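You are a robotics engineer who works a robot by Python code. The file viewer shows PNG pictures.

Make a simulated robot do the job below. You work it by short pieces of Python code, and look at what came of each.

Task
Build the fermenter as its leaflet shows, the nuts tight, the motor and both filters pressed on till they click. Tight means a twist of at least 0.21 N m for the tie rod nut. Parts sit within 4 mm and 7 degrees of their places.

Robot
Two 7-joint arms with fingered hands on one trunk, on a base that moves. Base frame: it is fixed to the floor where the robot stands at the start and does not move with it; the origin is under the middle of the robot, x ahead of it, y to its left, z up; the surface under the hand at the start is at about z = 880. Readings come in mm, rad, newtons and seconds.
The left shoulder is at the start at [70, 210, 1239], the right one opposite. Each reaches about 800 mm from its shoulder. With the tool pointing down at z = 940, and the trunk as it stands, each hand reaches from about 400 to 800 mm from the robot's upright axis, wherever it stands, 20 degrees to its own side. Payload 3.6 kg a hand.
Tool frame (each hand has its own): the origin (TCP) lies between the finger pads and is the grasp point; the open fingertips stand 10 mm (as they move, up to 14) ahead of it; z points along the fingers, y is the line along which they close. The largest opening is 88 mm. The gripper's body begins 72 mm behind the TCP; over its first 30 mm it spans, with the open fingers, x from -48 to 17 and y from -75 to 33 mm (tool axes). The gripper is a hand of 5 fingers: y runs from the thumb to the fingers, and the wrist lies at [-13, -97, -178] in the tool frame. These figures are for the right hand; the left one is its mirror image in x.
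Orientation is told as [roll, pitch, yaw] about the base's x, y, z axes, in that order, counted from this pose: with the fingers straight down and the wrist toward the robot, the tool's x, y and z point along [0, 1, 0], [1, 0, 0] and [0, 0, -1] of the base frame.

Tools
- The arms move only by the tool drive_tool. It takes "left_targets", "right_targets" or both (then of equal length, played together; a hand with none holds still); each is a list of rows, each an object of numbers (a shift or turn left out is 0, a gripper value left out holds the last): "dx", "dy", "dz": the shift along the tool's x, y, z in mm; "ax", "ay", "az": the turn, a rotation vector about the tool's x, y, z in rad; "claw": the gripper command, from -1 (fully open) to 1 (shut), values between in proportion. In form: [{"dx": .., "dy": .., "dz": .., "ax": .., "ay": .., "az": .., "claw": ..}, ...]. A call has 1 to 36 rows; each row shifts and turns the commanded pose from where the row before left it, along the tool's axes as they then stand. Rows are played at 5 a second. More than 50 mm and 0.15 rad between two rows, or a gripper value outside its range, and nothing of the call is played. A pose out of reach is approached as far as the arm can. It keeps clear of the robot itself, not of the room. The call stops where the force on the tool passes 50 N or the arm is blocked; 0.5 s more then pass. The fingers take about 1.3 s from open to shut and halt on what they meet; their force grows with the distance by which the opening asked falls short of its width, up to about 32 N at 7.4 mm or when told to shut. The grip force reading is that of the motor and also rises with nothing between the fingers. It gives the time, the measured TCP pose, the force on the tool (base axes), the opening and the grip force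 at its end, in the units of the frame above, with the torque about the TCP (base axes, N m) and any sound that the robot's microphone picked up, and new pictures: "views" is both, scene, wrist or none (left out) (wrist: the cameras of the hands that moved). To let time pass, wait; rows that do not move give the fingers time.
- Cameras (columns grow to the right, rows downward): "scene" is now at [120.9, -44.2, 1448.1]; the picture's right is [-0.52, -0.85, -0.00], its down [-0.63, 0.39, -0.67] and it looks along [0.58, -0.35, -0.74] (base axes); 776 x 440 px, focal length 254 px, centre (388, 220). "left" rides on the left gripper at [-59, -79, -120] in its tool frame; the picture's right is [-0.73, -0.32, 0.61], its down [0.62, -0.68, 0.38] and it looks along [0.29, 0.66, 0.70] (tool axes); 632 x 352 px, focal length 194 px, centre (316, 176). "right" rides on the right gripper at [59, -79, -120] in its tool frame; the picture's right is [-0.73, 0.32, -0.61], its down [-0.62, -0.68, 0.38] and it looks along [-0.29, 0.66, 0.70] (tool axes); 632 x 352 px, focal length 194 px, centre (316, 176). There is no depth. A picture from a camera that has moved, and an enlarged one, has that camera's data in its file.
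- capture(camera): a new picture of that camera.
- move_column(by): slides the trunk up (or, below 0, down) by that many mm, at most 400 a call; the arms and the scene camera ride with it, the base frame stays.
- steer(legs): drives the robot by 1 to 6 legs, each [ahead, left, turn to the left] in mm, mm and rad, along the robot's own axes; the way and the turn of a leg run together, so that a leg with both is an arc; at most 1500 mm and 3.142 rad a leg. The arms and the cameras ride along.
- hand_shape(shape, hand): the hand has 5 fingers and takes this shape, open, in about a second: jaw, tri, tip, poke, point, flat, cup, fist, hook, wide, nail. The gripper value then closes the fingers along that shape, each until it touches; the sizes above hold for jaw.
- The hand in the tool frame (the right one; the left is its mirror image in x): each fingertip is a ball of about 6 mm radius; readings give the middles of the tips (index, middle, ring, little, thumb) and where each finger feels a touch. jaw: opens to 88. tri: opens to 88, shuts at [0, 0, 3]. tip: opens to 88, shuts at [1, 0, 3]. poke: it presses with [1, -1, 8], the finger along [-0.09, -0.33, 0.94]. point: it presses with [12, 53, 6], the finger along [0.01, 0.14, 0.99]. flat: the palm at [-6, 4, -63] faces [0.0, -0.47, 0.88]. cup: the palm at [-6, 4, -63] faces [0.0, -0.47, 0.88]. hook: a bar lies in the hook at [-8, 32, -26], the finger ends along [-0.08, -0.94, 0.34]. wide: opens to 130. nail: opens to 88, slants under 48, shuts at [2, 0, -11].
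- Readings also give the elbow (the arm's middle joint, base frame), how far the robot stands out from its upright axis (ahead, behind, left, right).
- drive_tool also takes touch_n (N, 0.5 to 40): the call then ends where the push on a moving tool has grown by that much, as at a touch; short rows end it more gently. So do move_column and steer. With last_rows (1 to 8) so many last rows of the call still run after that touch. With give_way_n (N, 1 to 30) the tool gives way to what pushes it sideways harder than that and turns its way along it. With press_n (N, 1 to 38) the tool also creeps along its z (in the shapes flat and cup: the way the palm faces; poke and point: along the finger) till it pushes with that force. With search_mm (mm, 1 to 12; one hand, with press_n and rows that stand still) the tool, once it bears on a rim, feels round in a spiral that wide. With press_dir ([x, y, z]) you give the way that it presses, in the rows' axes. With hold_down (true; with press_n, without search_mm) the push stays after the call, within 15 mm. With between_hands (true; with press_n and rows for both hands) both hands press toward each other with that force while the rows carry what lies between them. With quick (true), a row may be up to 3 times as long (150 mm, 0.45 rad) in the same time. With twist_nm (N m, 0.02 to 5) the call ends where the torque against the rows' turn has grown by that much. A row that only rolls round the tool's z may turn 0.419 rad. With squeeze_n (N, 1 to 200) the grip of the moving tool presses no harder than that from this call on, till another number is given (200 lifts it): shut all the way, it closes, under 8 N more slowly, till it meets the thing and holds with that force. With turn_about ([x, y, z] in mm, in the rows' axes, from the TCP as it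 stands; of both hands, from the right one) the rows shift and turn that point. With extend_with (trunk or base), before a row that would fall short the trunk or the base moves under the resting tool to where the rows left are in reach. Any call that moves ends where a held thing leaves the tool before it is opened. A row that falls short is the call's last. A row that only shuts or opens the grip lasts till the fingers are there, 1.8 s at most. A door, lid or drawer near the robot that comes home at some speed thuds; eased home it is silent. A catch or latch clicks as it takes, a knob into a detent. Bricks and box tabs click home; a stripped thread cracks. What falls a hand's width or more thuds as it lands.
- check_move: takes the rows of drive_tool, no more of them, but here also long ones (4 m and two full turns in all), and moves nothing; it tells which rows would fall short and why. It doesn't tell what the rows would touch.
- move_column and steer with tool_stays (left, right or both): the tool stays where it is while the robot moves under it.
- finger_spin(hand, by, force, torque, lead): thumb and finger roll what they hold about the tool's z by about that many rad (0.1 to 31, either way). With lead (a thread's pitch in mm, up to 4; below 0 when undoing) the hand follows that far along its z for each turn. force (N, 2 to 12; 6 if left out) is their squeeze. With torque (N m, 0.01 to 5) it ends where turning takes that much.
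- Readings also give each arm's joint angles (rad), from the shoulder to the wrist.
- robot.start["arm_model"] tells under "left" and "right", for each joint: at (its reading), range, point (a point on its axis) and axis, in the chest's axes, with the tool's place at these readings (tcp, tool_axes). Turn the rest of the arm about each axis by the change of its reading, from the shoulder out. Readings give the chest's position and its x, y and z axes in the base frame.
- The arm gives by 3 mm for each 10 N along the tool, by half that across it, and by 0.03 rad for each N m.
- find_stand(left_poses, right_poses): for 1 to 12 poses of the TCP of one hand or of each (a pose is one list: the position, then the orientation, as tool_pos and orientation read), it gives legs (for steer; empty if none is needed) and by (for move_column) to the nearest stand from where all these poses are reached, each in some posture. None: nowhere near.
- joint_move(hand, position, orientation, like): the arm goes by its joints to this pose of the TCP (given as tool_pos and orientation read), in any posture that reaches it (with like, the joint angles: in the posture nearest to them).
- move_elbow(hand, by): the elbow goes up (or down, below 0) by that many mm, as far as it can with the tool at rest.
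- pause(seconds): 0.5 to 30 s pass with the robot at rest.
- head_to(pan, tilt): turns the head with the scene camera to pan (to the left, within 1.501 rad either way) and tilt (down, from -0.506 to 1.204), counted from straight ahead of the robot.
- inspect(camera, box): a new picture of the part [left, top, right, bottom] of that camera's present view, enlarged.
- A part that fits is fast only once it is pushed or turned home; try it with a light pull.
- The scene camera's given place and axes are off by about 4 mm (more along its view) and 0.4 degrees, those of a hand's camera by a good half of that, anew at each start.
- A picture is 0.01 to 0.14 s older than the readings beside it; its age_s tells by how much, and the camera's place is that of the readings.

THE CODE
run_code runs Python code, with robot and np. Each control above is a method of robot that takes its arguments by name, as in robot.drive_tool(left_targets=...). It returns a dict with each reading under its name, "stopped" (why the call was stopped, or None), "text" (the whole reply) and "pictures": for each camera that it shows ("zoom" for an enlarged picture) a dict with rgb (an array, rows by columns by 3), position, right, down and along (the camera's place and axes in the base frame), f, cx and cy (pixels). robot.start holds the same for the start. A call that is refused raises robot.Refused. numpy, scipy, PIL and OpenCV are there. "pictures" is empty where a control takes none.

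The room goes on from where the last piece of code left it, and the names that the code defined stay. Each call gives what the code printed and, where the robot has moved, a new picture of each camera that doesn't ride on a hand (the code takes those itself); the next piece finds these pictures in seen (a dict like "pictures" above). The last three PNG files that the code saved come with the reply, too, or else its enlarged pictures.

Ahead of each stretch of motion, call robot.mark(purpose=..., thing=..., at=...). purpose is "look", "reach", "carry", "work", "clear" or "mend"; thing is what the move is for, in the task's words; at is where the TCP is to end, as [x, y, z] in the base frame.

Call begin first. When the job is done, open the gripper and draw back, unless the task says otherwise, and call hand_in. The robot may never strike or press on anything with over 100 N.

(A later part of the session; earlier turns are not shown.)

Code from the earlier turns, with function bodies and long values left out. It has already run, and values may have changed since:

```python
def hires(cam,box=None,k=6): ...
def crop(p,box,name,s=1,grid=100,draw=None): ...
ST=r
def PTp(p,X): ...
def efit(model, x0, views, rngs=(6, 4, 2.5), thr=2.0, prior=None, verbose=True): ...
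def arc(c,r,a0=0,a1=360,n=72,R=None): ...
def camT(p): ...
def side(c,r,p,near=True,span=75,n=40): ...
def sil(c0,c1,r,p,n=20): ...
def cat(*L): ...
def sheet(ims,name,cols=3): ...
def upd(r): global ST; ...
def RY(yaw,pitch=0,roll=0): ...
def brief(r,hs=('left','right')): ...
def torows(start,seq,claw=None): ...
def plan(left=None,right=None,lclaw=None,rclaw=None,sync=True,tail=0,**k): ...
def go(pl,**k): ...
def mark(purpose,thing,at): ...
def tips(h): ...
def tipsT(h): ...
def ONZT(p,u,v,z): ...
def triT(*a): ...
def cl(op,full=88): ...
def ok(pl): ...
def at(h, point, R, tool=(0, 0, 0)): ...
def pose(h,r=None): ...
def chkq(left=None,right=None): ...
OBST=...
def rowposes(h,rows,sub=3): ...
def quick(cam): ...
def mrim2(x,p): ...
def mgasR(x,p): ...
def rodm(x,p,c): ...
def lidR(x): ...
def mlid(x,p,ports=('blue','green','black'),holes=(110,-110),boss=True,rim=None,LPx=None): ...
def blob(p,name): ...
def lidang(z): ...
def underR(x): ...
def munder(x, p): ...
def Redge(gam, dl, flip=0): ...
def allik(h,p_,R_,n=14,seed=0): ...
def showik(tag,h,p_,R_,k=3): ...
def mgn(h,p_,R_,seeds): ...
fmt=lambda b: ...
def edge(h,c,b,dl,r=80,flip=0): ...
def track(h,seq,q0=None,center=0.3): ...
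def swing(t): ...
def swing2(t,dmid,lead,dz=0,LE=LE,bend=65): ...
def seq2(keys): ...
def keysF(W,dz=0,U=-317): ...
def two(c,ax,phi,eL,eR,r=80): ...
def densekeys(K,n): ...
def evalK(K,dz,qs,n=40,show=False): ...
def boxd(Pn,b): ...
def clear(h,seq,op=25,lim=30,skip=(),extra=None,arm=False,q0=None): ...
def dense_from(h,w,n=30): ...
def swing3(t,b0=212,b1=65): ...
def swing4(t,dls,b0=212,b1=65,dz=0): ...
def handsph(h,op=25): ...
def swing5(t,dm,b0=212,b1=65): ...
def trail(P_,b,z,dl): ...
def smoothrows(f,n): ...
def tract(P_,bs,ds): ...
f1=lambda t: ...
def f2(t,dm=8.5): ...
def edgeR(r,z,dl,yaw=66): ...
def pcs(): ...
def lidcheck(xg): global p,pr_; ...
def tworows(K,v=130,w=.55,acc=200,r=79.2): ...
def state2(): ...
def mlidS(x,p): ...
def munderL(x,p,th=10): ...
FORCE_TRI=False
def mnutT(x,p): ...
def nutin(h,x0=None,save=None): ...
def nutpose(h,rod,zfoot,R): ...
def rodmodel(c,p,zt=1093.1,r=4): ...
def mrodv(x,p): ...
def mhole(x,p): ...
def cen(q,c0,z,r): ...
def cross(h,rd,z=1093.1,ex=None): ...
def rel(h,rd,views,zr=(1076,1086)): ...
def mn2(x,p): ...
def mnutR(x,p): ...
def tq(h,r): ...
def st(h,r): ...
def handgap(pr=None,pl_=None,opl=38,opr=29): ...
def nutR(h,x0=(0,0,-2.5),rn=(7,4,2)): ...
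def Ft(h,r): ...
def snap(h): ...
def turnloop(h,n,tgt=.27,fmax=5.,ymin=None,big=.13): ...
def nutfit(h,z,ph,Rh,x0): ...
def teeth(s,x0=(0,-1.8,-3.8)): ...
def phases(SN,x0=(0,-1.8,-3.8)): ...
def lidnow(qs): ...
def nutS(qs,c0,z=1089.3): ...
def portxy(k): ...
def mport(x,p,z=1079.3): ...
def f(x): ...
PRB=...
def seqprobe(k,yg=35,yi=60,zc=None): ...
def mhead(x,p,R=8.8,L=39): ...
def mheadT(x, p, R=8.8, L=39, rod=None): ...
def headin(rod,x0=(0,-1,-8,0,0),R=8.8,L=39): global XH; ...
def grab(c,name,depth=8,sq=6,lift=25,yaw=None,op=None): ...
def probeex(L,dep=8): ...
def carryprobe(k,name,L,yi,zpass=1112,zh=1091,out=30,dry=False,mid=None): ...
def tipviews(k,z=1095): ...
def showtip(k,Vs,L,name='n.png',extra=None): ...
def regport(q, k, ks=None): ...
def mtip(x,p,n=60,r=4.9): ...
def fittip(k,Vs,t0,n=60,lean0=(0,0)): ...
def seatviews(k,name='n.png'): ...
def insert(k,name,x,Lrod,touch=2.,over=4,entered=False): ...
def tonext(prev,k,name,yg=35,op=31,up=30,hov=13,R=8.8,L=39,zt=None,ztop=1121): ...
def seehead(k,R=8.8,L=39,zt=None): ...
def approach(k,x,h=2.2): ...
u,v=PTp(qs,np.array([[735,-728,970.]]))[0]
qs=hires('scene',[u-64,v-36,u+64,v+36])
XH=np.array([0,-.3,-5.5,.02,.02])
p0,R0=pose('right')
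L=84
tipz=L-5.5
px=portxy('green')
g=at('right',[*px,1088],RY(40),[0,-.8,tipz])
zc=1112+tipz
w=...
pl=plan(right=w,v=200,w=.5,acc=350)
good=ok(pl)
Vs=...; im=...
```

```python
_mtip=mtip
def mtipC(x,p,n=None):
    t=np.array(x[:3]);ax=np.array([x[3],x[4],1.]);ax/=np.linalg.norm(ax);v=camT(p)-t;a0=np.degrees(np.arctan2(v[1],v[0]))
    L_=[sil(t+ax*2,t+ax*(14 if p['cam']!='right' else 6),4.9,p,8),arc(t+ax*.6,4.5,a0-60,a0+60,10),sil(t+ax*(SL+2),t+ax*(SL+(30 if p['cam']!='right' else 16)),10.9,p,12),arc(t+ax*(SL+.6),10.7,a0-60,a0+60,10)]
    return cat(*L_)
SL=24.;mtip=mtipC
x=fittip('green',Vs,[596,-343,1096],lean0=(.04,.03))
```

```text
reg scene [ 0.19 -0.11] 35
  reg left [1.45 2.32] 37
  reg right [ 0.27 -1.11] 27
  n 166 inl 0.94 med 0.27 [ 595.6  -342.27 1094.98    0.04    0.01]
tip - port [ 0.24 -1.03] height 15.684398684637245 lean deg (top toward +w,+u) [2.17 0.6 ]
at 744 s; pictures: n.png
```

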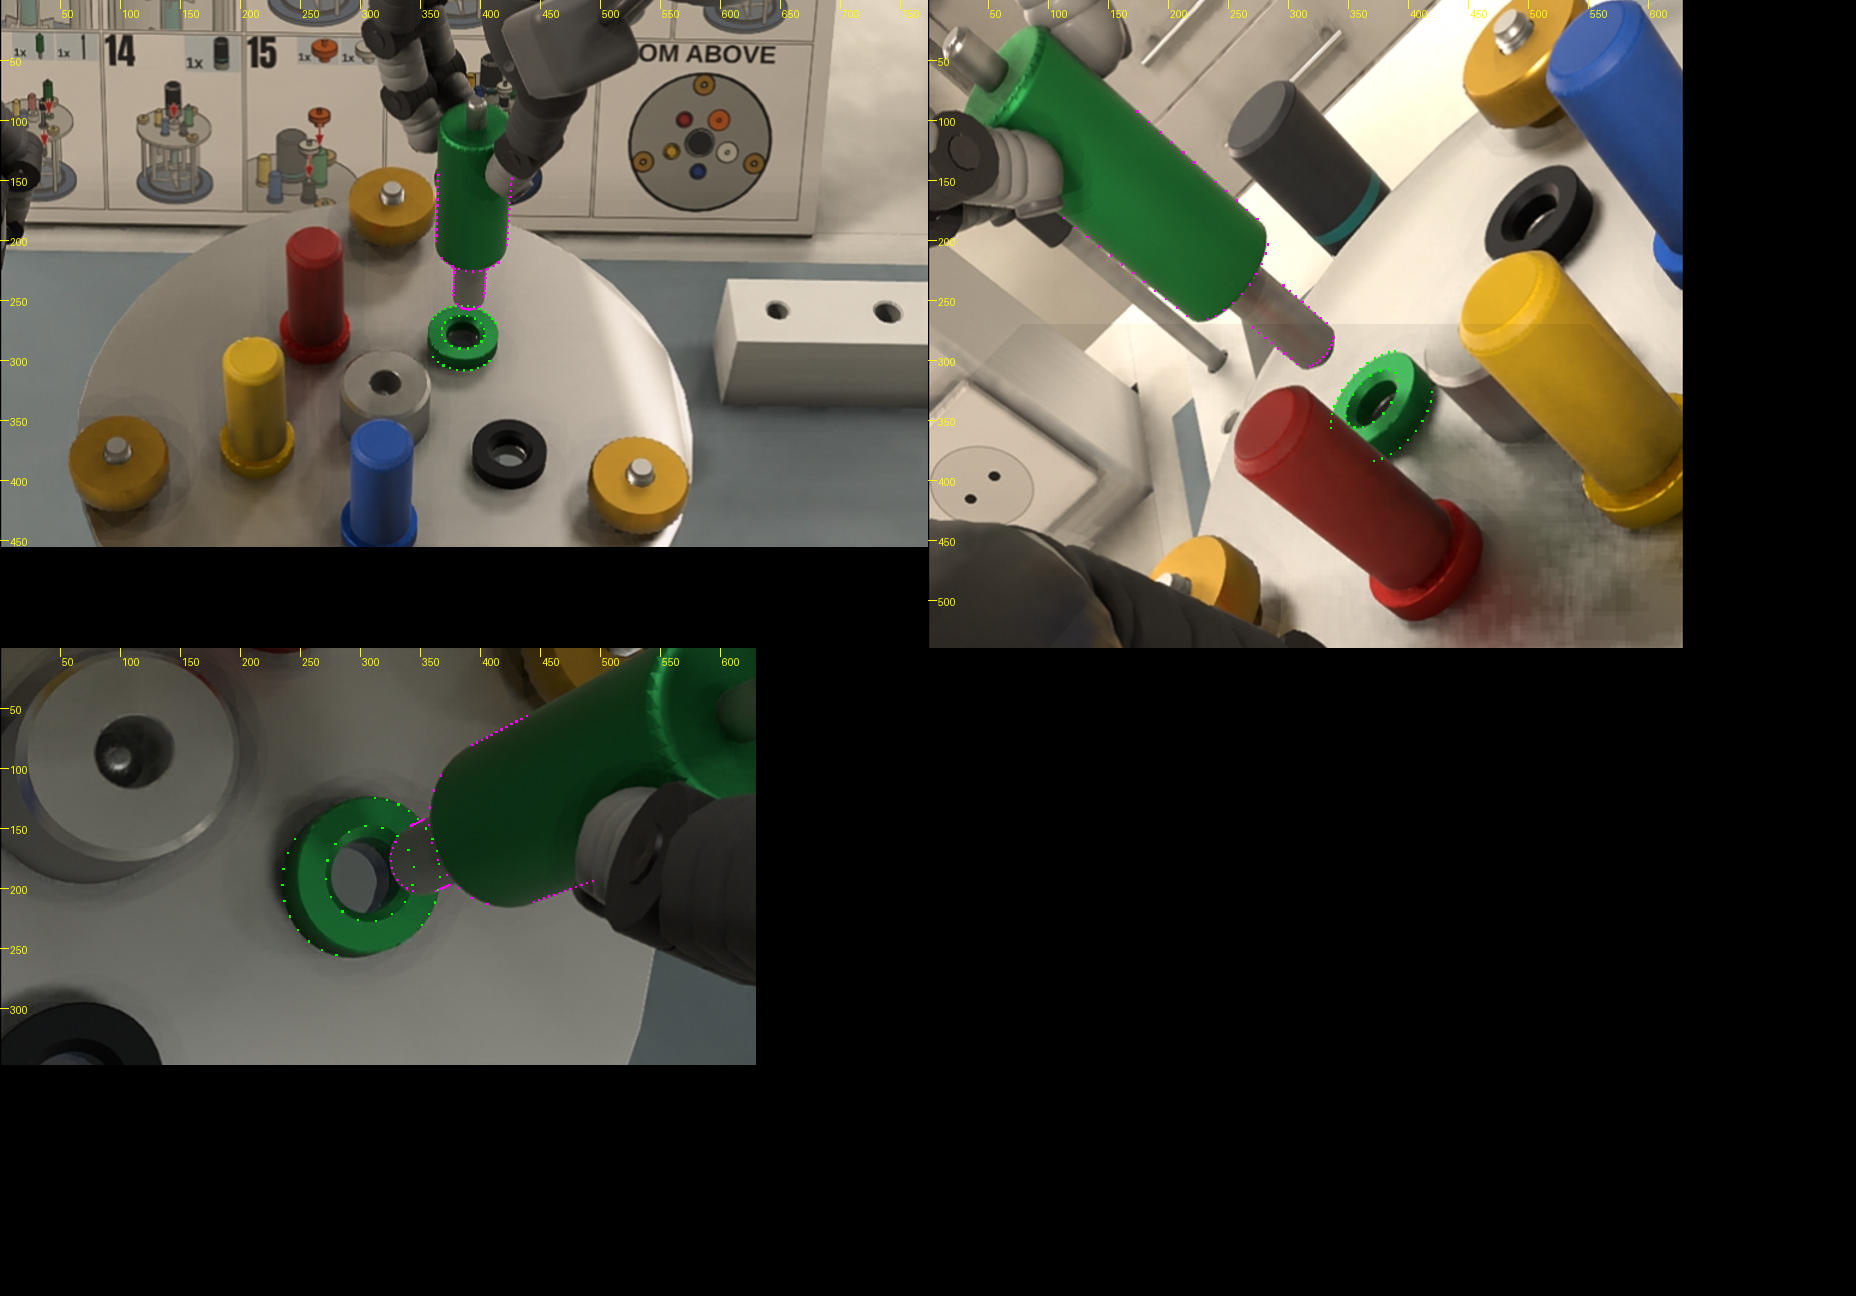

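```python
x=approach('green',x,2.5)
if np.linalg.norm(x[:2]-portxy('green'))<1.3 and x[2]>1079.3:
    p0,R0=pose('right');d=portxy('green')-x[:2];hgt=x[2]-1079.3;back=-x[3:]*(p0[2]-x[2])
    zs=np.r_[.6,np.arange(1.8,hgt+7,1.4),np.arange(hgt+9,hgt+21,3),np.arange(hgt+21,hgt+28.1,1.4)]
    pts=[np.array([*(d*min(1,.7+i*.3)+back*np.clip((z-hgt-6)/14,0,1)),-z]) for i,z in enumerate(zs)]
    mark('carry','green condenser',p0+pts[-1]+[0,0,4])
    r=upd(robot.drive_tool(right_targets=torows((p0,R0),[(p0+q,R0) for q in pts]),touch_n=2));brief(r,['right']);print('went',p0[2]-pose('right')[0][2],'expected',hgt+24)
    seatviews('green','m.png')
```

```text
tq 0.010 F [-0.   0.3  0.4] w 12.9 gf 6.6 yaw 39.9 [[6.8, 13.2, 2.7], [-7.0, 13.7, 2.4], [-20.7, -2.8, -55.1], [1.2, -14.3, 3.3]] None
  reg scene [ 0.04 -0.01] 34
  reg left [1.47 2.32] 28
  reg right [ 0.54 -0.56] 18
  n 169 inl 0.92 med 0.25 [ 595.62 -341.8  1082.57    0.03    0.02]
tip - port [ 0.27 -0.56] height 3.2677800807389303 lean deg (top toward +w,+u) [2.   0.86]
t 750.0 stopped: stopped in row 18 (right hand): the force on the tool changed by as much as was asked; the commanded pose now lies on the row's line, as far along as the tool got
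  right [ 593.72 -342.1  1124.22] [ 0.29  0.13 39.76] F [-0.48  0.59  0.8 ] M [ 0.04 -0.01 -0.01] w 14.0 gf 7.3 q [ 1.48  0.65 -1.53  1.95  1.1  -1.06  0.71]
  > right_touch: [[6.4, 10.4, 3.1], [-5.5, 10.9, 2.7], -, -, [0.2, -8.9, 3.1]]
  > right joints allow a turn about the tool's z of: [2.269, -1.745]
  > stopped in row 18 (right hand): the force on the tool changed by as much as was asked; the commanded pose now lies on the row's line, as far along as the tool got
went 29.713483675481257 expected 27.26778008073893
at 750 s; pictures: scene, n.png, m.png
```

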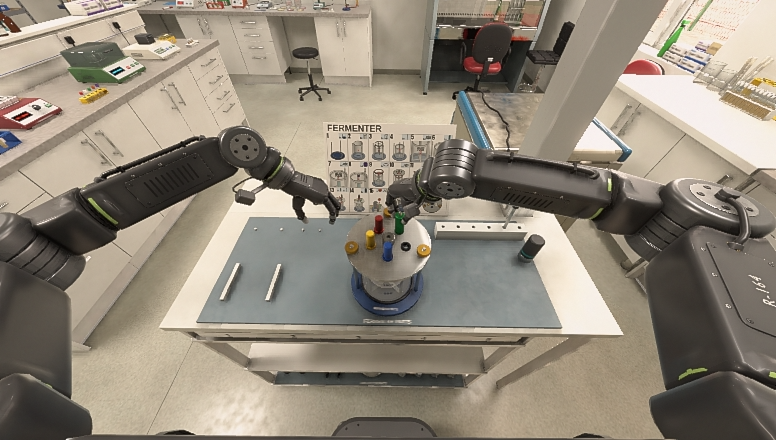

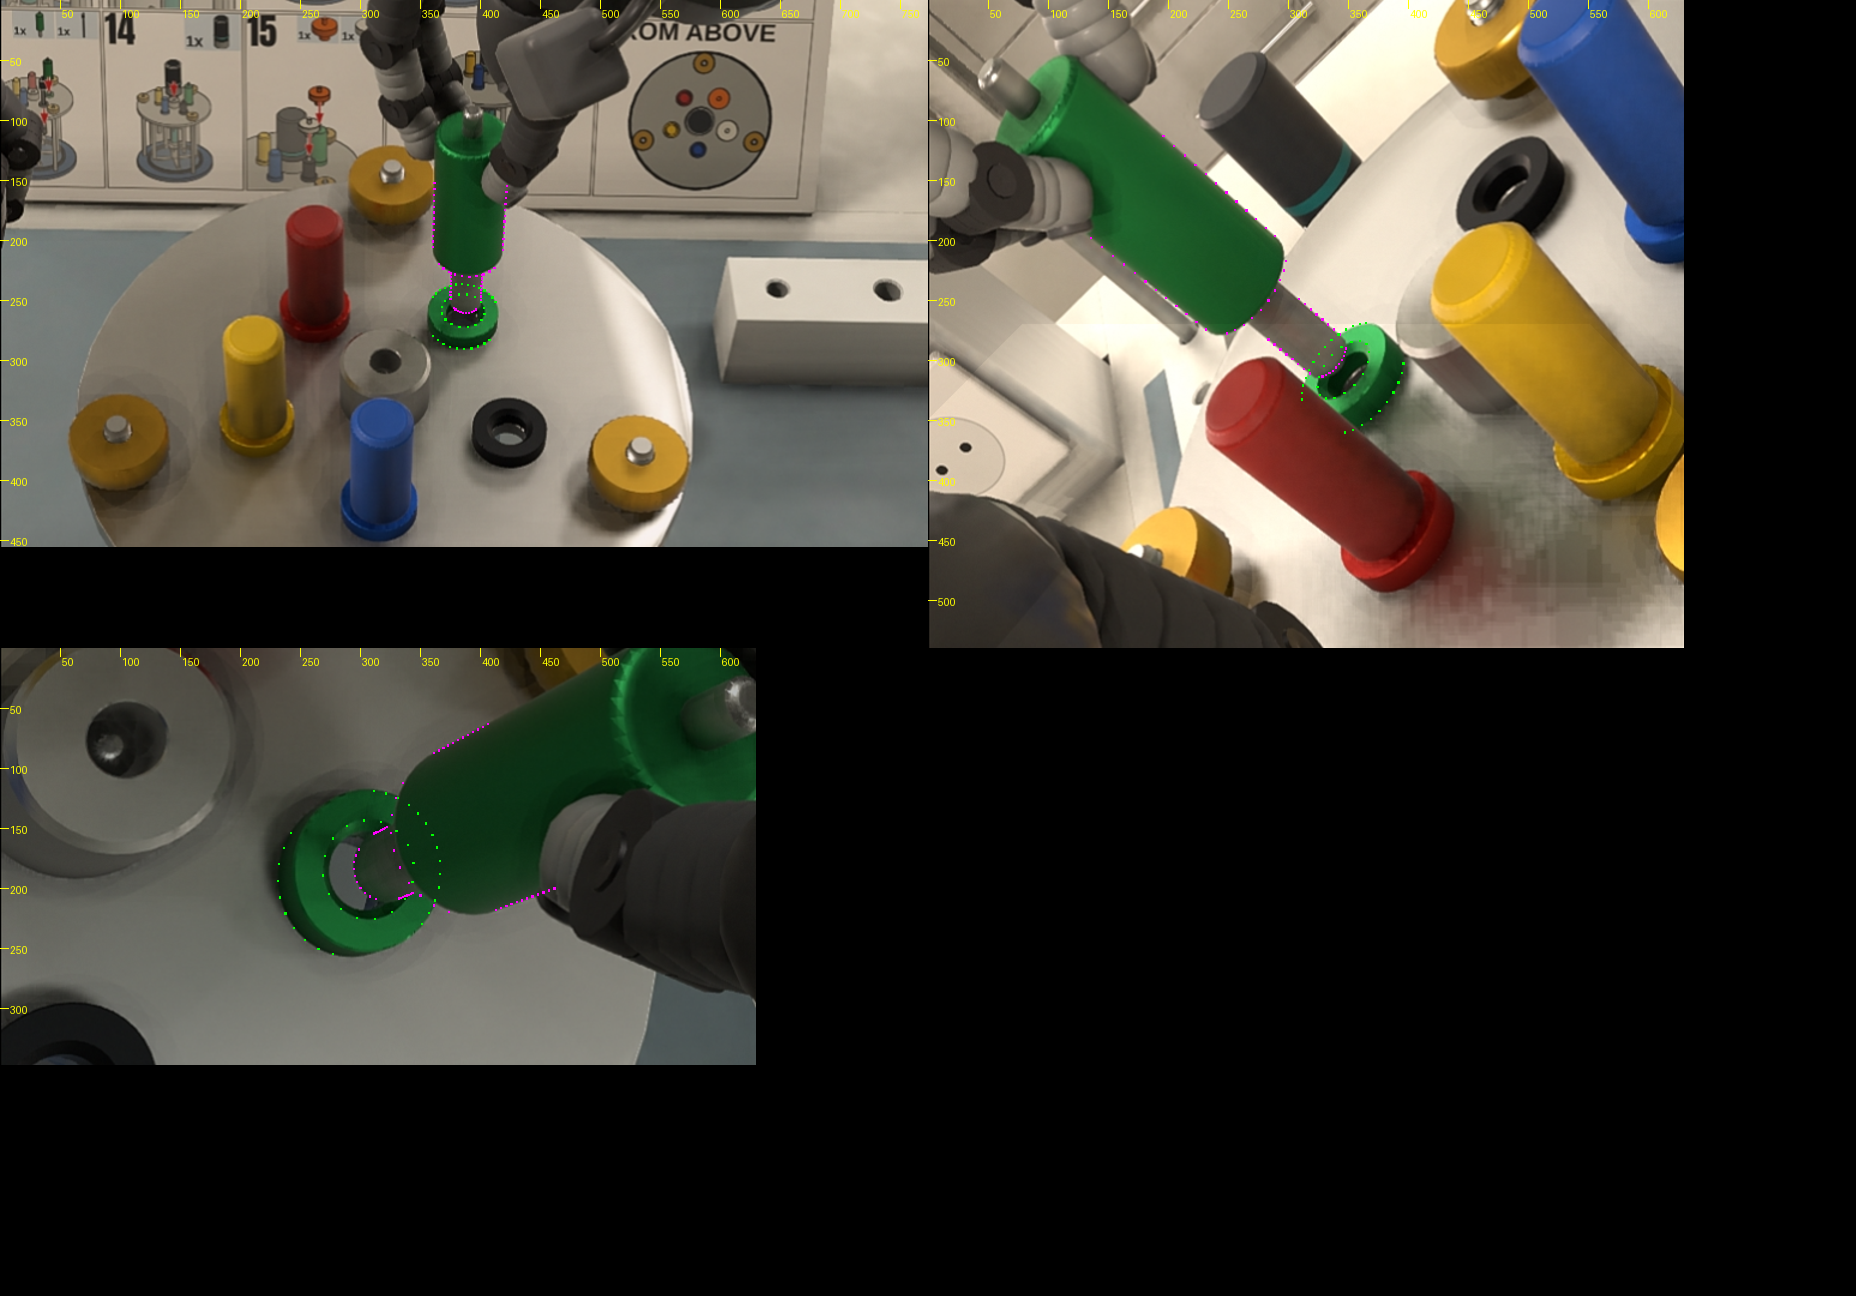

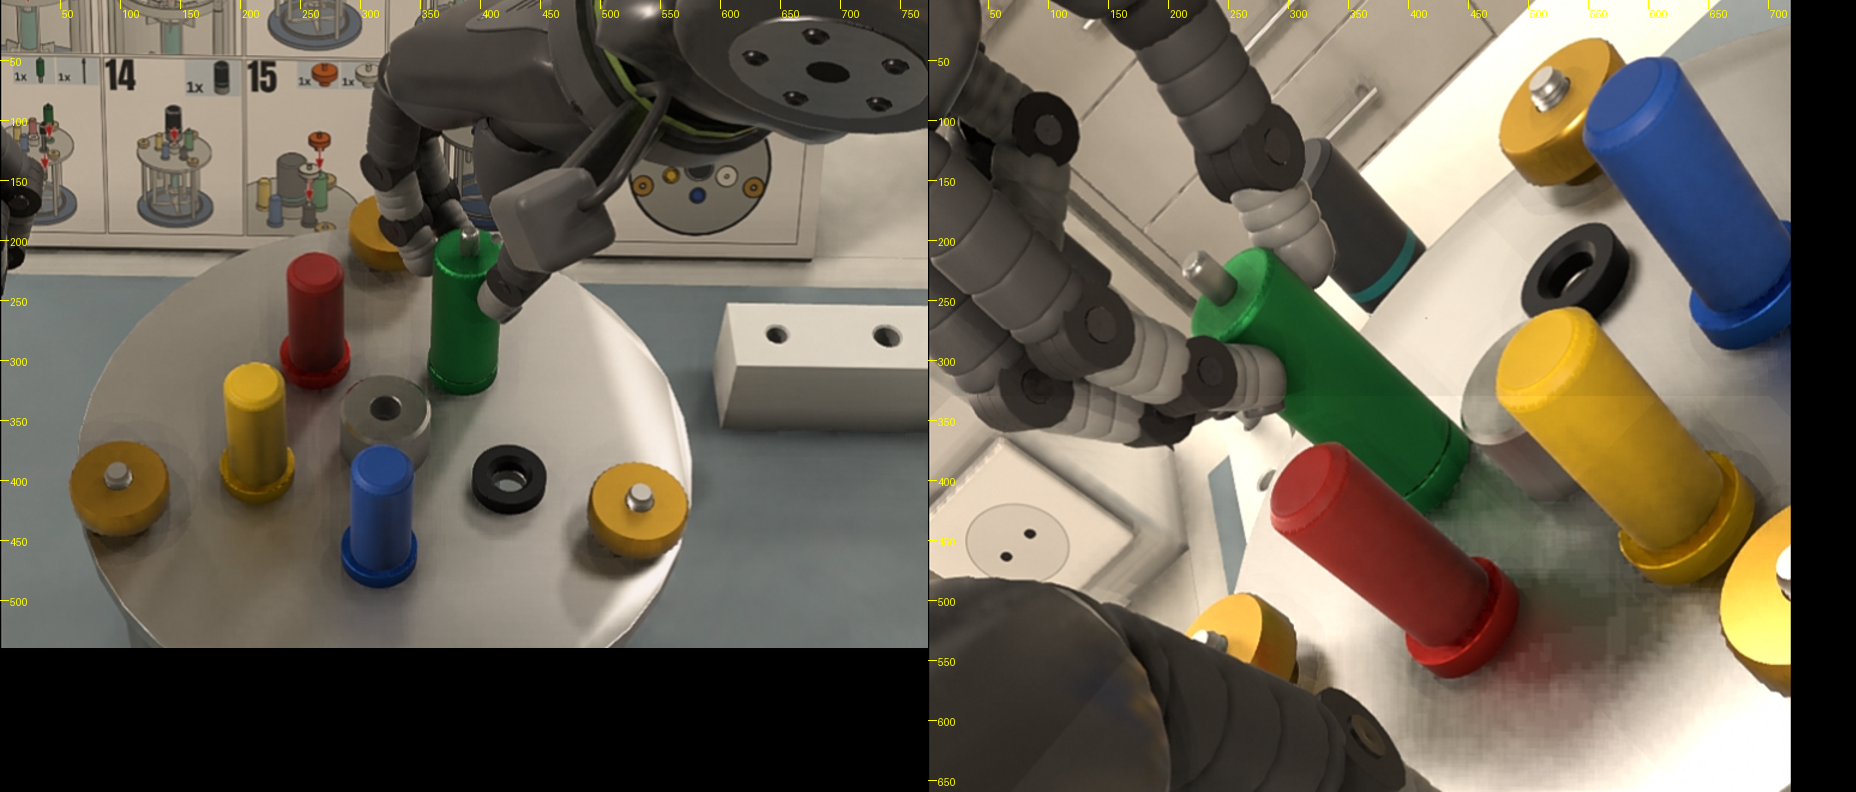

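```python
OBST['hgreen']=(*portxy('green'),11,1073,1130);OBST['bgreen']=(*portxy('green'),3.5,1073,1139)
for yaw in (-10,0,10,20,30,45,60,75,90,100):
    gg=(np.array([*portxy('black'),1099.]),RY(yaw));print(yaw,end=' ');clear('right',[gg],27,14,skip=('lid','vessel'))
print(tips('right'))
```

```text
-10 right clear {'hblue': (11.7, 0, [2.0, -32.0, -26.0]), 'hgreen': (2.0, 0, [5.0, 30.0, -35.0]), 'bgreen': (5.6, 0, [6.0, 32.0, -45.0])} of 1 
0 right clear {'hgreen': (-0.5, 0, [4.0, 29.0, -30.0]), 'bgreen': (3.0, 0, [6.0, 32.0, -45.0])} of 1 
10 right clear {'nutC': (12.4, 0, [0.0, -20.0, 2.0]), 'hgreen': (-4.8, 0, [-8.0, 40.0, -27.0]), 'bgreen': (2.7, 0, [-8.0, 40.0, -27.0])} of 1 
20 right clear {'boss': (11.5, 0, [0.0, 20.0, 2.0]), 'nutC': (9.1, 0, [0.0, -20.0, 2.0]), 'hgreen': (-11.0, 0, [-8.0, 40.0, -27.0]), 'bgreen': (-3.5, 0, [-8.0, 40.0, -27.0])} of 1 
30 right clear {'boss': (8.3, 0, [0.0, 20.0, 2.0]), 'nutC': (6.1, 0, [0.0, -20.0, 2.0]), 'hgreen': (-12.8, 0, [-8.0, 40.0, -27.0]), 'bgreen': (-5.3, 0, [-8.0, 40.0, -27.0])} of 1 
45 right clear {'rodC': (12.0, 0, [0.0, -22.0, -2.0]), 'boss': (4.2, 0, [0.0, 20.0, 2.0]), 'nutC': (2.4, 0, [0.0, -20.0, 2.0]), 'hgreen': (-4.7, 0, [-8.0, 40.0, -27.0]), 'bgreen': (2.8, 0, [-8.0, 40.0, -27.0])} of 1 
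60 right clear {'rodC': (9.5, 0, [0.0, -22.0, -2.0]), 'boss': (1.6, 0, [0.0, 20.0, 2.0]), 'nutC': (0.3, 0, [0.0, -20.0, 2.0]), 'hgreen': (1.7, 0, [-24.0, 16.0, -39.0]), 'bgreen': (5.3, 0, [-38.0, 16.0, -44.0])} of 1 
75 right clear {'rodC': (9.6, 0, [0.0, -22.0, -2.0]), 'boss': (0.6, 0, [-8.0, 20.0, 3.0]), 'nutC': (0.5, 0, [0.0, -20.0, 2.0]), 'hgreen': (0.5, 0, [-24.0, 16.0, -39.0]), 'bgreen': (-3.9, 0, [-38.0, 16.0, -44.0])} of 1 
90 right clear {'rodC': (12.1, 0, [0.0, -22.0, -2.0]), 'boss': (-1.2, 0, [-8.0, 20.0, 3.0]), 'nutC': (2.9, 0, [0.0, -20.0, 2.0]), 'hblue': (8.5, 0, [4.0, 28.0, -25.0]), 'hgreen': (1.8, 0, [-38.0, 16.0, -44.0]), 'bgreen': (-4.6, 0, [-38.0, 16.0, -44.0])} of 1 
100 right clear {'boss': (-0.9, 0, [-8.0, 20.0, 3.0]), 'nutC': (5.3, 0, [0.0, -20.0, 2.0]), 'hblue': (4.8, 0, [4.0, 28.0, -25.0]), 'hgreen': (1.2, 0, [-38.0, -3.0, -42.0]), 'bgreen': (-2.9, 0, [-38.0, 6.0, -43.0])} of 1 
[[  6.8  13.2   2.7]
 [ -7.   13.7   2.4]
 [-20.7  -2.8 -55.1]
 [-31.1  -5.5 -58.7]
 [  1.2 -14.3   3.3]]
at 750 s; pictures: none, as the robot has not moved
```

```python
print('FORCE_TRI',FORCE_TRI)
p0,R0=pose('right')
for yaw in (-45,-35,-25,-15):
    gg=(np.array([*portxy('black'),1100.]),RY(yaw));print(yaw,'gap',round(handgap(gg,None,42,27)),round(handgap((gg[0]+[0,0,60],gg[1]),None,42,27)),end=' ');clear('right',[gg],27,14,skip=('lid','vessel'))
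    w=[(p0+[0,0,120],R0),(gg[0]+[0,0,150],gg[1]),gg];pl=plan(right=w);tr=track('right',rowposes('right',pl['right_targets'],1),None,center=.1)
    print('    ',chkq(right=w)['text'].split('\n')[0][:200],'err %.0f margin %.2f'%(max(a[1] for a in tr),min(a[2] for a in tr)),tr[-1][0])
sv=ST['right_shape'];ST['right_shape']='tip'
for yaw in (-25,-10,0,15,30,45,60):
    gg=(np.array([*portxy('black'),1100.]),RY(yaw));print('tip',yaw,end=' ');clear('right',[gg],27,14,skip=('lid','vessel'))
ST['right_shape']=sv
```

```text
FORCE_TRI False
-45 gap 61 85 right clear {'nutC': (9.2, 0, [-8.0, 20.0, 3.0]), 'hblue': (-2.7, 0, [2.0, -32.0, -26.0])} of 1 
     every row is in reach err 0 margin 0.16 [ 2.19 -0.02 -2.36  1.93  1.58 -1.2   2.55]
-35 gap 74 96 right clear {'nutC': (12.8, 0, [-8.0, 20.0, 3.0]), 'hblue': (-0.0, 0, [2.0, -32.0, -26.0]), 'hgreen': (13.4, 0, [5.0, 30.0, -35.0])} of 1 
     every row is in reach err 0 margin 0.19 [ 2.18  0.05 -2.33  2.    1.43 -1.19  2.47]
-25 gap 89 110 right clear {'hblue': (4.2, 0, [2.0, -32.0, -26.0]), 'hgreen': (8.4, 0, [5.0, 30.0, -35.0]), 'bgreen': (12.5, 0, [6.0, 32.0, -45.0])} of 1 
     every row is in reach err 0 margin 0.22 [ 2.15  0.13 -2.31  2.06  1.28 -1.17  2.37]
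-15 gap 106 124 right clear {'hblue': (9.2, 0, [2.0, -32.0, -26.0]), 'hgreen': (4.1, 0, [4.0, 29.0, -30.0]), 'bgreen': (7.8, 0, [6.0, 32.0, -45.0])} of 1 
     every row is in reach err 0 margin 0.24 [ 2.11  0.22 -2.27  2.11  1.15 -1.16  2.24]
tip -25 right clear {'hblue': (4.2, 0, [2.0, -32.0, -26.0]), 'hgreen': (8.4, 0, [5.0, 30.0, -35.0]), 'bgreen': (12.5, 0, [6.0, 32.0, -45.0])} of 1 
tip -10 right clear {'hblue': (11.8, 0, [2.0, -30.0, -20.0]), 'hgreen': (2.2, 0, [4.0, 29.0, -30.0]), 'bgreen': (5.9, 0, [6.0, 32.0, -45.0])} of 1 
tip 0 right clear {'hgreen': (-0.5, 0, [4.0, 29.0, -30.0]), 'bgreen': (3.4, 0, [6.0, 32.0, -45.0])} of 1 
tip 15 right clear {'boss': (13.3, 0, [0.0, 20.0, 2.0]), 'nutC': (10.9, 0, [0.0, -20.0, 2.0]), 'hgreen': (-0.7, 0, [4.0, 29.0, -30.0]), 'bgreen': (4.1, 0, [6.0, 32.0, -45.0])} of 1 
tip 30 right clear {'boss': (8.5, 0, [0.0, 20.0, 2.0]), 'nutC': (6.3, 0, [0.0, -20.0, 2.0]), 'hgreen': (3.6, 0, [4.0, 29.0, -30.0]), 'bgreen': (9.6, 0, [6.0, 32.0, -45.0])} of 1 
tip 45 right clear {'rodC': (12.3, 0, [0.0, -20.0, 2.0]), 'boss': (4.5, 0, [0.0, 20.0, 2.0]), 'nutC': (2.7, 0, [0.0, -20.0, 2.0]), 'hgreen': (6.7, 0, [-24.0, 16.0, -39.0]), 'bgreen': (11.8, 0, [-24.0, 16.0, -39.0])} of 1 
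tip 60 right clear {'rodC': (10.0, 0, [0.0, -22.0, -2.0]), 'boss': (2.0, 0, [0.0, 20.0, 2.0]), 'nutC': (0.7, 0, [0.0, -20.0, 2.0]), 'hgreen': (2.4, 0, [-24.0, 16.0, -39.0]), 'bgreen': (5.6, 0, [-38.0, 16.0, -44.0])} of 1
at 750 s; pictures: scene
```

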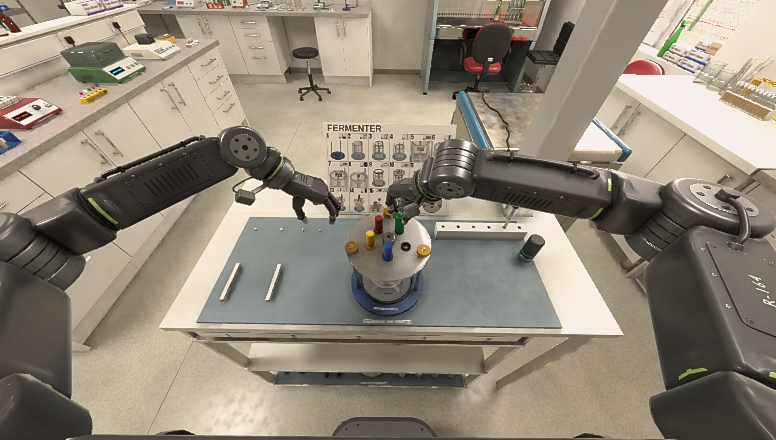

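```python
mtip=_mtip
p0,R0=pose('right');xy,zt=PRB['black'];g=(np.array([xy[0]-1.5,xy[1],zt+2+18.]),RY(22))
w=[(p0+[0,0,32],R0,14),(np.array([675,-570,1160.]),RY(30),60),(g[0]+[0,0,42],g[1],24),g]
pl=plan(right=w,rclaw=lambda i,n:cl(34) if i<3 else cl(31),v=230,w=.6,acc=450);pl['right_targets']=[dict(claw=cl(34))]+pl['right_targets']
good=ok(pl);clear('right',pl,34,15,arm=True)
if good:
    mark('reach','black sparger',g[0]-[0,0,22]);r=go(pl);xh=seehead('black',8.8,24.4)
```

```text
right clear {'black': (8.2, 28, [0.0, 23.0, 2.0]), 'hgreen': (3.2, 4, [0.0, 23.0, 2.0]), 'bgreen': (10.1, 5, [0.0, 23.0, 2.0])} of 29 ik err 0 margin 0.40
t 755.0 stopped: None
  right [ 738.   -680.45 1068.09] [-0.21 -0.06 22.36] F [-0.49  0.27 -0.9 ] M [-0.01  0.01 -0.01] w 31.7 gf 0.1 q [ 1.33  0.94 -1.41  1.14  1.61 -0.84 -0.26]
  > right joints allow a turn about the tool's z of: [2.094, -0.524]
  n 54 inl 0.96 med 0.47 [ 733.14 -678.64 1052.5 ]
at 755 s; pictures: scene, n.png
```

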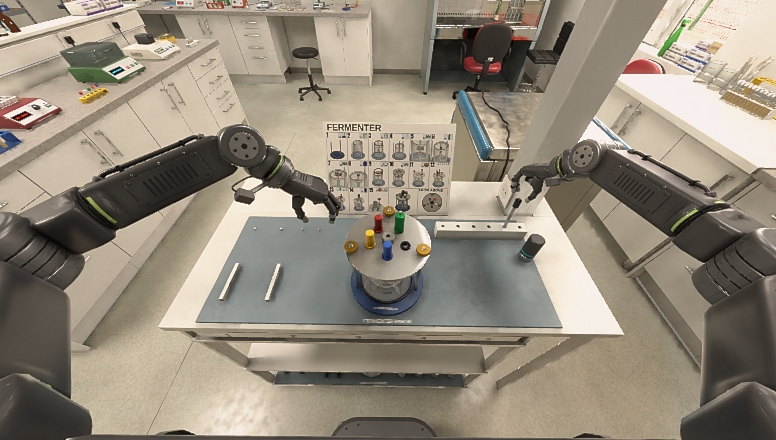

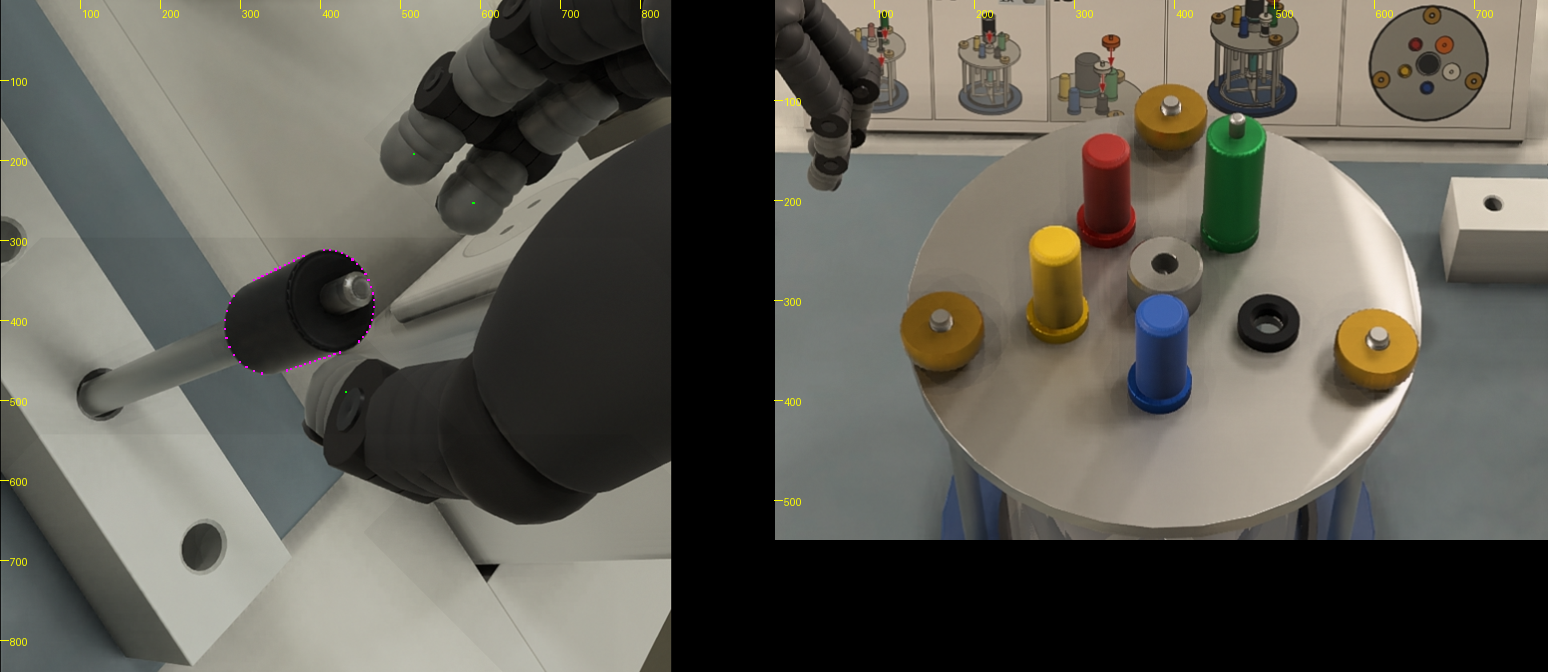

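```python
q=hires('right',[222,160,362,300])
for R_,L_ in ((8.8,24.4),(9,25),(9,24.4)):
    x=efit(lambda x,p:mhead(x,p,R_,L_),[733.5,-679,1051],[q],rngs=(8,4,2),prior=[3,3,3],thr=1)
hx=efit(lambda x,p:cat(side(np.array([x[0],x[1],934.5]),x[2],p,True,80,20)),[734,-680,6],[q],rngs=(12,6,3),prior=[3,3,.5],thr=1)
qs=quick('scene');u,v=PTp(qs,np.array([[735,-680,1040.]]))[0];qs=hires('scene',[u-64,v-36,u+64,v+36])
xs=efit(lambda x,p:mhead(x,p,8.9,24.6),[735.3,-680.2,1046.4],[qs],rngs=(4,2),prior=[3,3,.3],thr=1)
print('tri',triT((q,*PTp(q,x[None,:3])[0]),(qs,*PTp(qs,xs[None,:3])[0])))
pr_,Rr_=pose('right');tt=tipsT('right')
sheet([crop(qs,[250,50,550,350],None,3,draw=[(PTp(qs,mhead(xs,qs,8.9,24.6)[0]),(255,0,255)),(PTp(qs,tt),(0,255,0))])],'n.png')
```

```text
n 54 inl 0.94 med 0.47 [ 733.13 -678.64 1052.5 ]
  n 54 inl 0.96 med 0.50 [ 735.2  -679.2  1049.32]
  n 54 inl 0.78 med 0.57 [ 734.4  -679.02 1050.35]
  n 20 inl 1.00 med 0.03 [ 735.25 -678.96    6.54]
  n 52 inl 0.88 med 0.18 [ 735.53 -680.66 1046.43]
tri (array([ 735.74, -679.96, 1047.08]), array([0.78, 0.78]))
at 755 s; pictures: n.png
```

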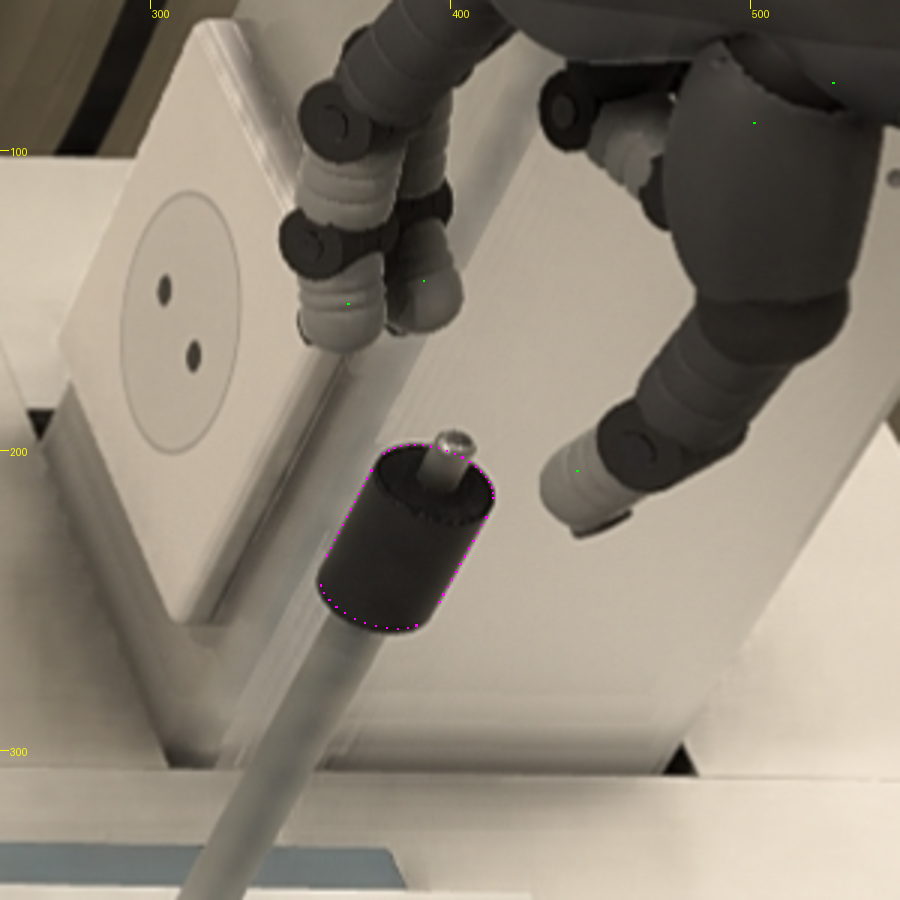

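```python
r=grab([735.1,-679.2,1049.2],'black sparger',depth=4.5,sq=6)
im=headin(70,(0,-1,-4.5,0,0),9,25);sheet([im],'n.png')
```

```text
t 756.6 stopped: None
  right [ 733.41 -676.88 1044.6 ] [ 0.28 -0.21 22.32] F [-0.76  0.1   0.4 ] M [-0.    0.01 -0.01] w 31.7 gf 0.2 q [ 1.29  0.93 -1.44  1.13  1.63 -0.78 -0.27]
  > right joints allow a turn about the tool's z of: [2.094, -0.524]
  tq 0.010 F [ 0.1  0.  -0.1] w 9.1 gf 4.2 yaw 22.3 [[7.2, 6.7, 3.1], [-8.2, 10.7, 4.2], [-21.4, -6.0, -49.7], [1.2, -14.2, 2.7]] None
  tq -0.030 F [0.2 0.1 0.1] w 8.3 gf 6.4 yaw 22.4 [[7.2, 6.7, 3.1], [-8.2, 10.7, 4.2], [-21.0, -4.1, -54.5], [-0.4, -14.0, 3.8]] None
  n 60 inl 0.92 med 0.43 [  3.95  -7.58 -13.28  -0.11  -0.1 ]
 lean deg [-6.45 -5.85] [[7.2, 6.7, 3.1], [-8.2, 10.7, 4.2], [-0.4, -14.0, 3.8]]
at 760 s; pictures: scene, n.png
```

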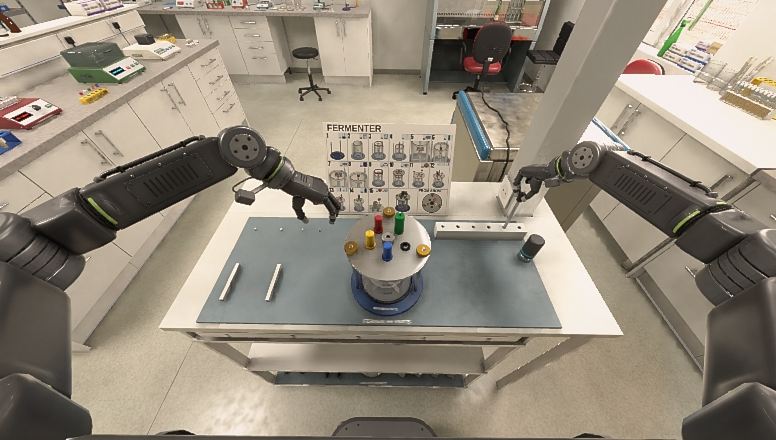

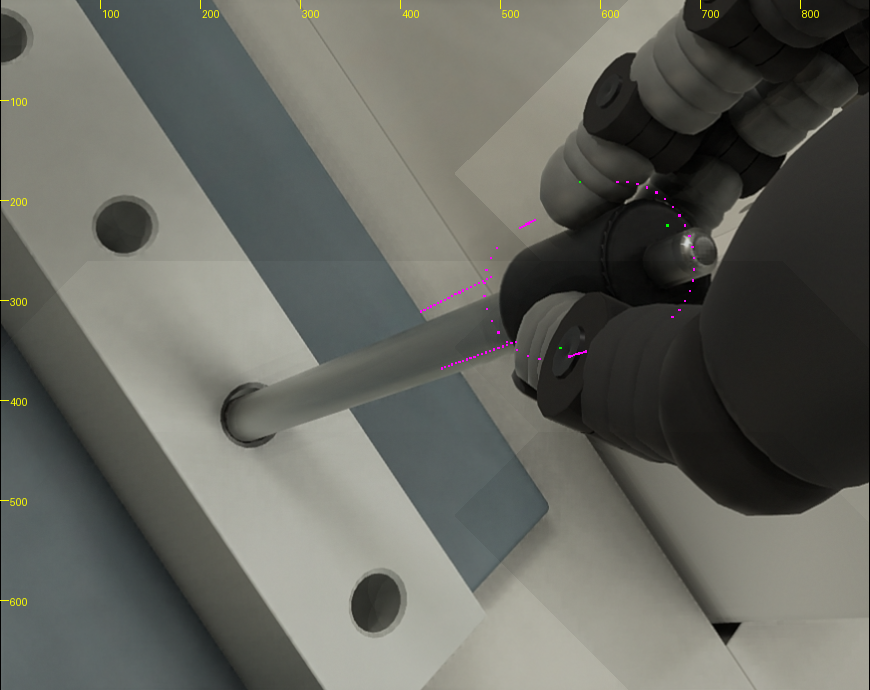

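```python
im=headin(110,(-3.3,-1.7,-4.5,0,0.01),9,25)
qs=quick('scene');u,v=PTp(qs,np.array([[735,-680,1060.]]))[0];qs=hires('scene',[u-64,v-36,u+64,v+36])
sheet([im,crop(qs,[250,50,550,350],None,2.3)],'n.png',2);print(ST['right_touch'])
```

```text
n 57 inl 0.91 med 0.33 [-4.44 -1.25 -4.41 -0.   -0.  ]
 lean deg [-0.28 -0.01] [[7.2, 6.7, 3.1], [-8.2, 10.7, 4.2], [-0.4, -14.0, 3.8]]
[[3.5, 3.6, 2.6], [-6.7, 6.9, 4.2], None, None, [-1.4, -9.3, 3.7]]
at 760 s; pictures: n.png
```

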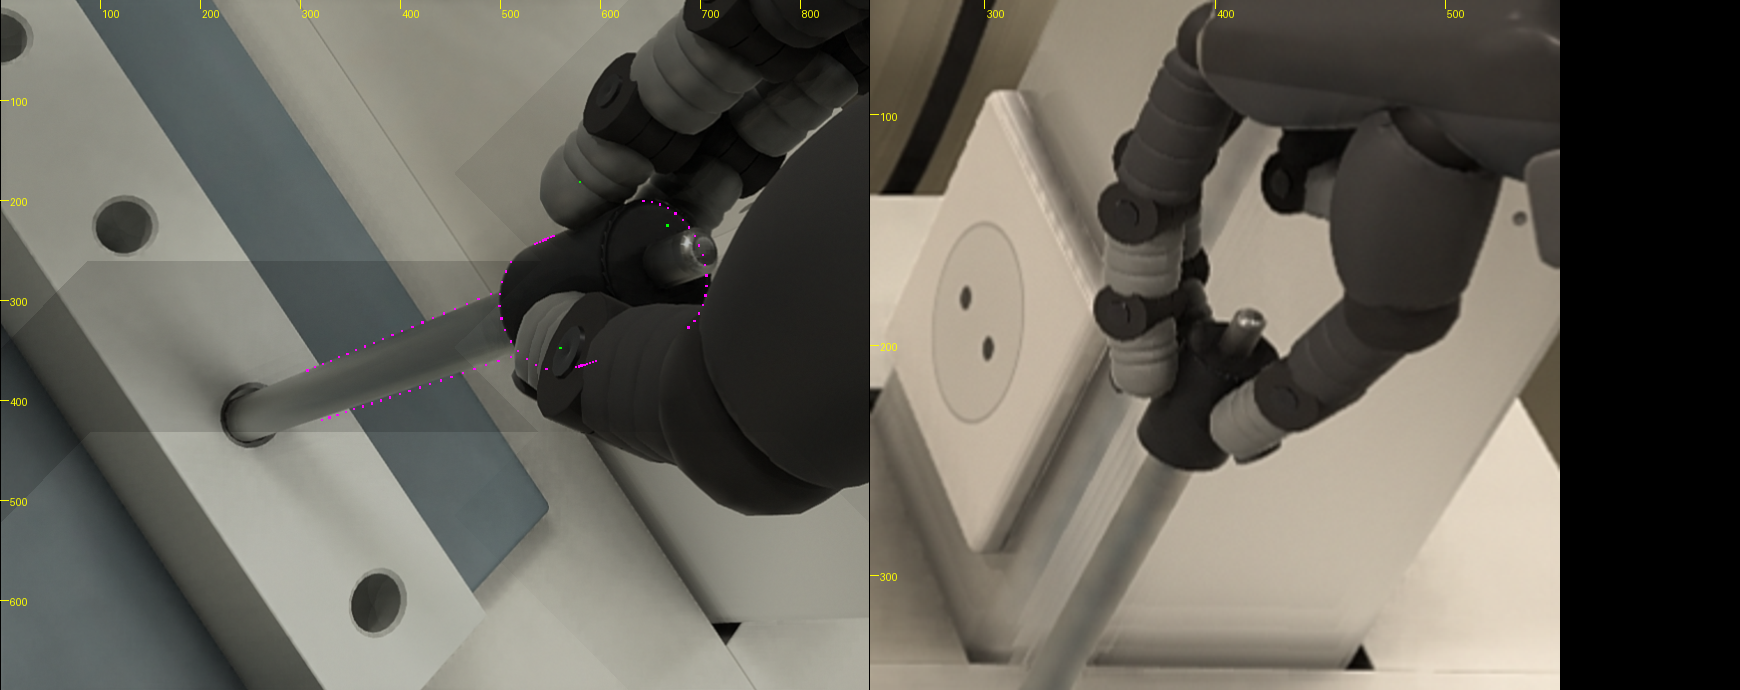

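```python
p0,R0=pose('right');mark('mend','black sparger',p0-[0,0,25])
r=upd(robot.drive_tool(**plan(right=[(p0-[0,0,24.5],R0)],v=50,acc=150)));st('right',r)
r=upd(robot.drive_tool(right_targets=[dict(claw=cl(27)),dict(dx=-2,dy=-.2),dict(dx=-1.8,dz=.4),{}]));st('right',r)
q=hires('right',[222,160,362,300]);p_,R_=pose('right');x=efit(lambda x,p:mhead(x,p,9,25),p_+R_@[0,-1,-4.5],[q],rngs=(14,8,4,2),prior=[3,3,1],thr=1);print(R_.T@(x-p_))
crop(q,[300,100,840,560],'n.png',1.5,draw=[(PTp(q,mhead(x,q,9,25)[0]),(255,0,255)),(PTp(q,tipsT('right')),(0,255,0))])
```

```text
tq 0.030 F [ 0.3 -0.4  0.8] w 9.5 gf 5.9 yaw 22.4 [[7.2, 6.7, 3.1], [-8.2, 10.7, 4.2], [-22.0, -4.1, -55.3], [0.0, -13.7, 1.5]] None
  tq -0.010 F [-0.   0.1 -0.7] w 26.5 gf 0.1 yaw 22.4 [[7.4, 19.0, 3.3], [-7.0, 19.6, 4.3], [-21.4, -6.4, -46.1], [-0.1, -20.6, 2.5]] None
  n 36 inl 0.86 med 0.34 [ 730.05 -679.55 1053.41]
[ 3.85 -3.92 -9.57]
at 763 s; pictures: scene, n.png
```

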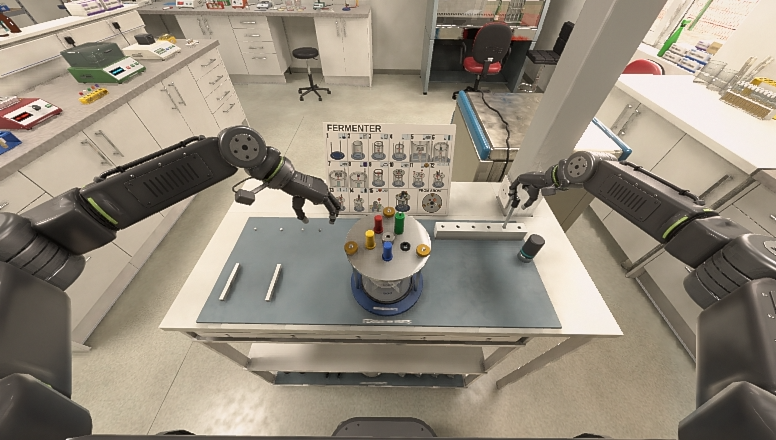

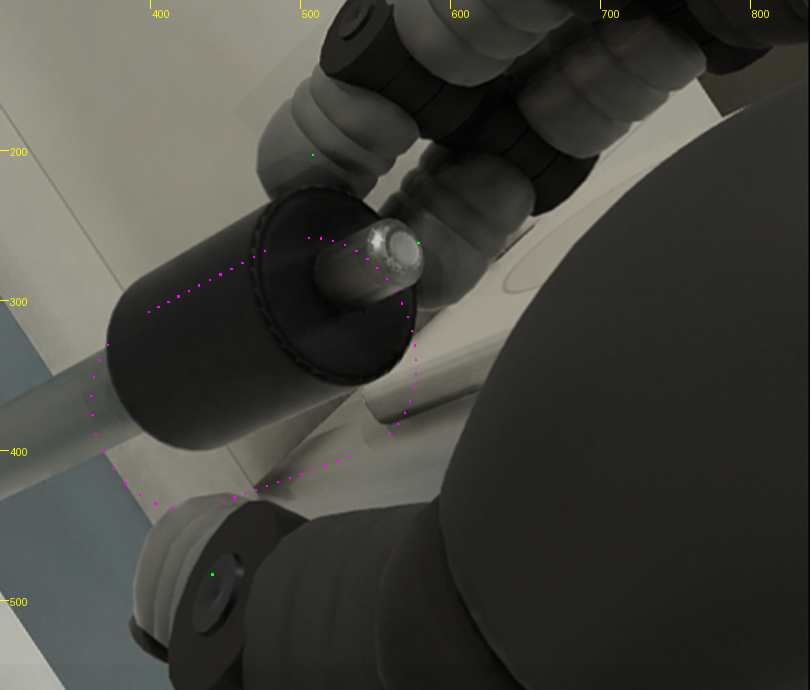

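```python
c0=ONZT(q,522,290,1049.2);x=efit(lambda x,p:mhead(x,p,9,25),c0,[q],rngs=(6,4,2),prior=[3,3,.7],thr=1);xt=R_.T@(x-p_);print(c0,xt,p_)
crop(q,[300,100,840,560],'n.png',1.5,draw=[(PTp(q,mhead(x,q,9,25)[0]),(255,0,255)),(PTp(q,tipsT('right')),(0,255,0))])
```

```text
n 50 inl 0.78 med 0.55 [ 736.89 -676.94 1049.31]
[ 736.34 -676.61 1049.2 ] [ 3.63  3.39 -5.46] [ 735.14 -681.55 1043.82]
at 763 s; pictures: n.png
```

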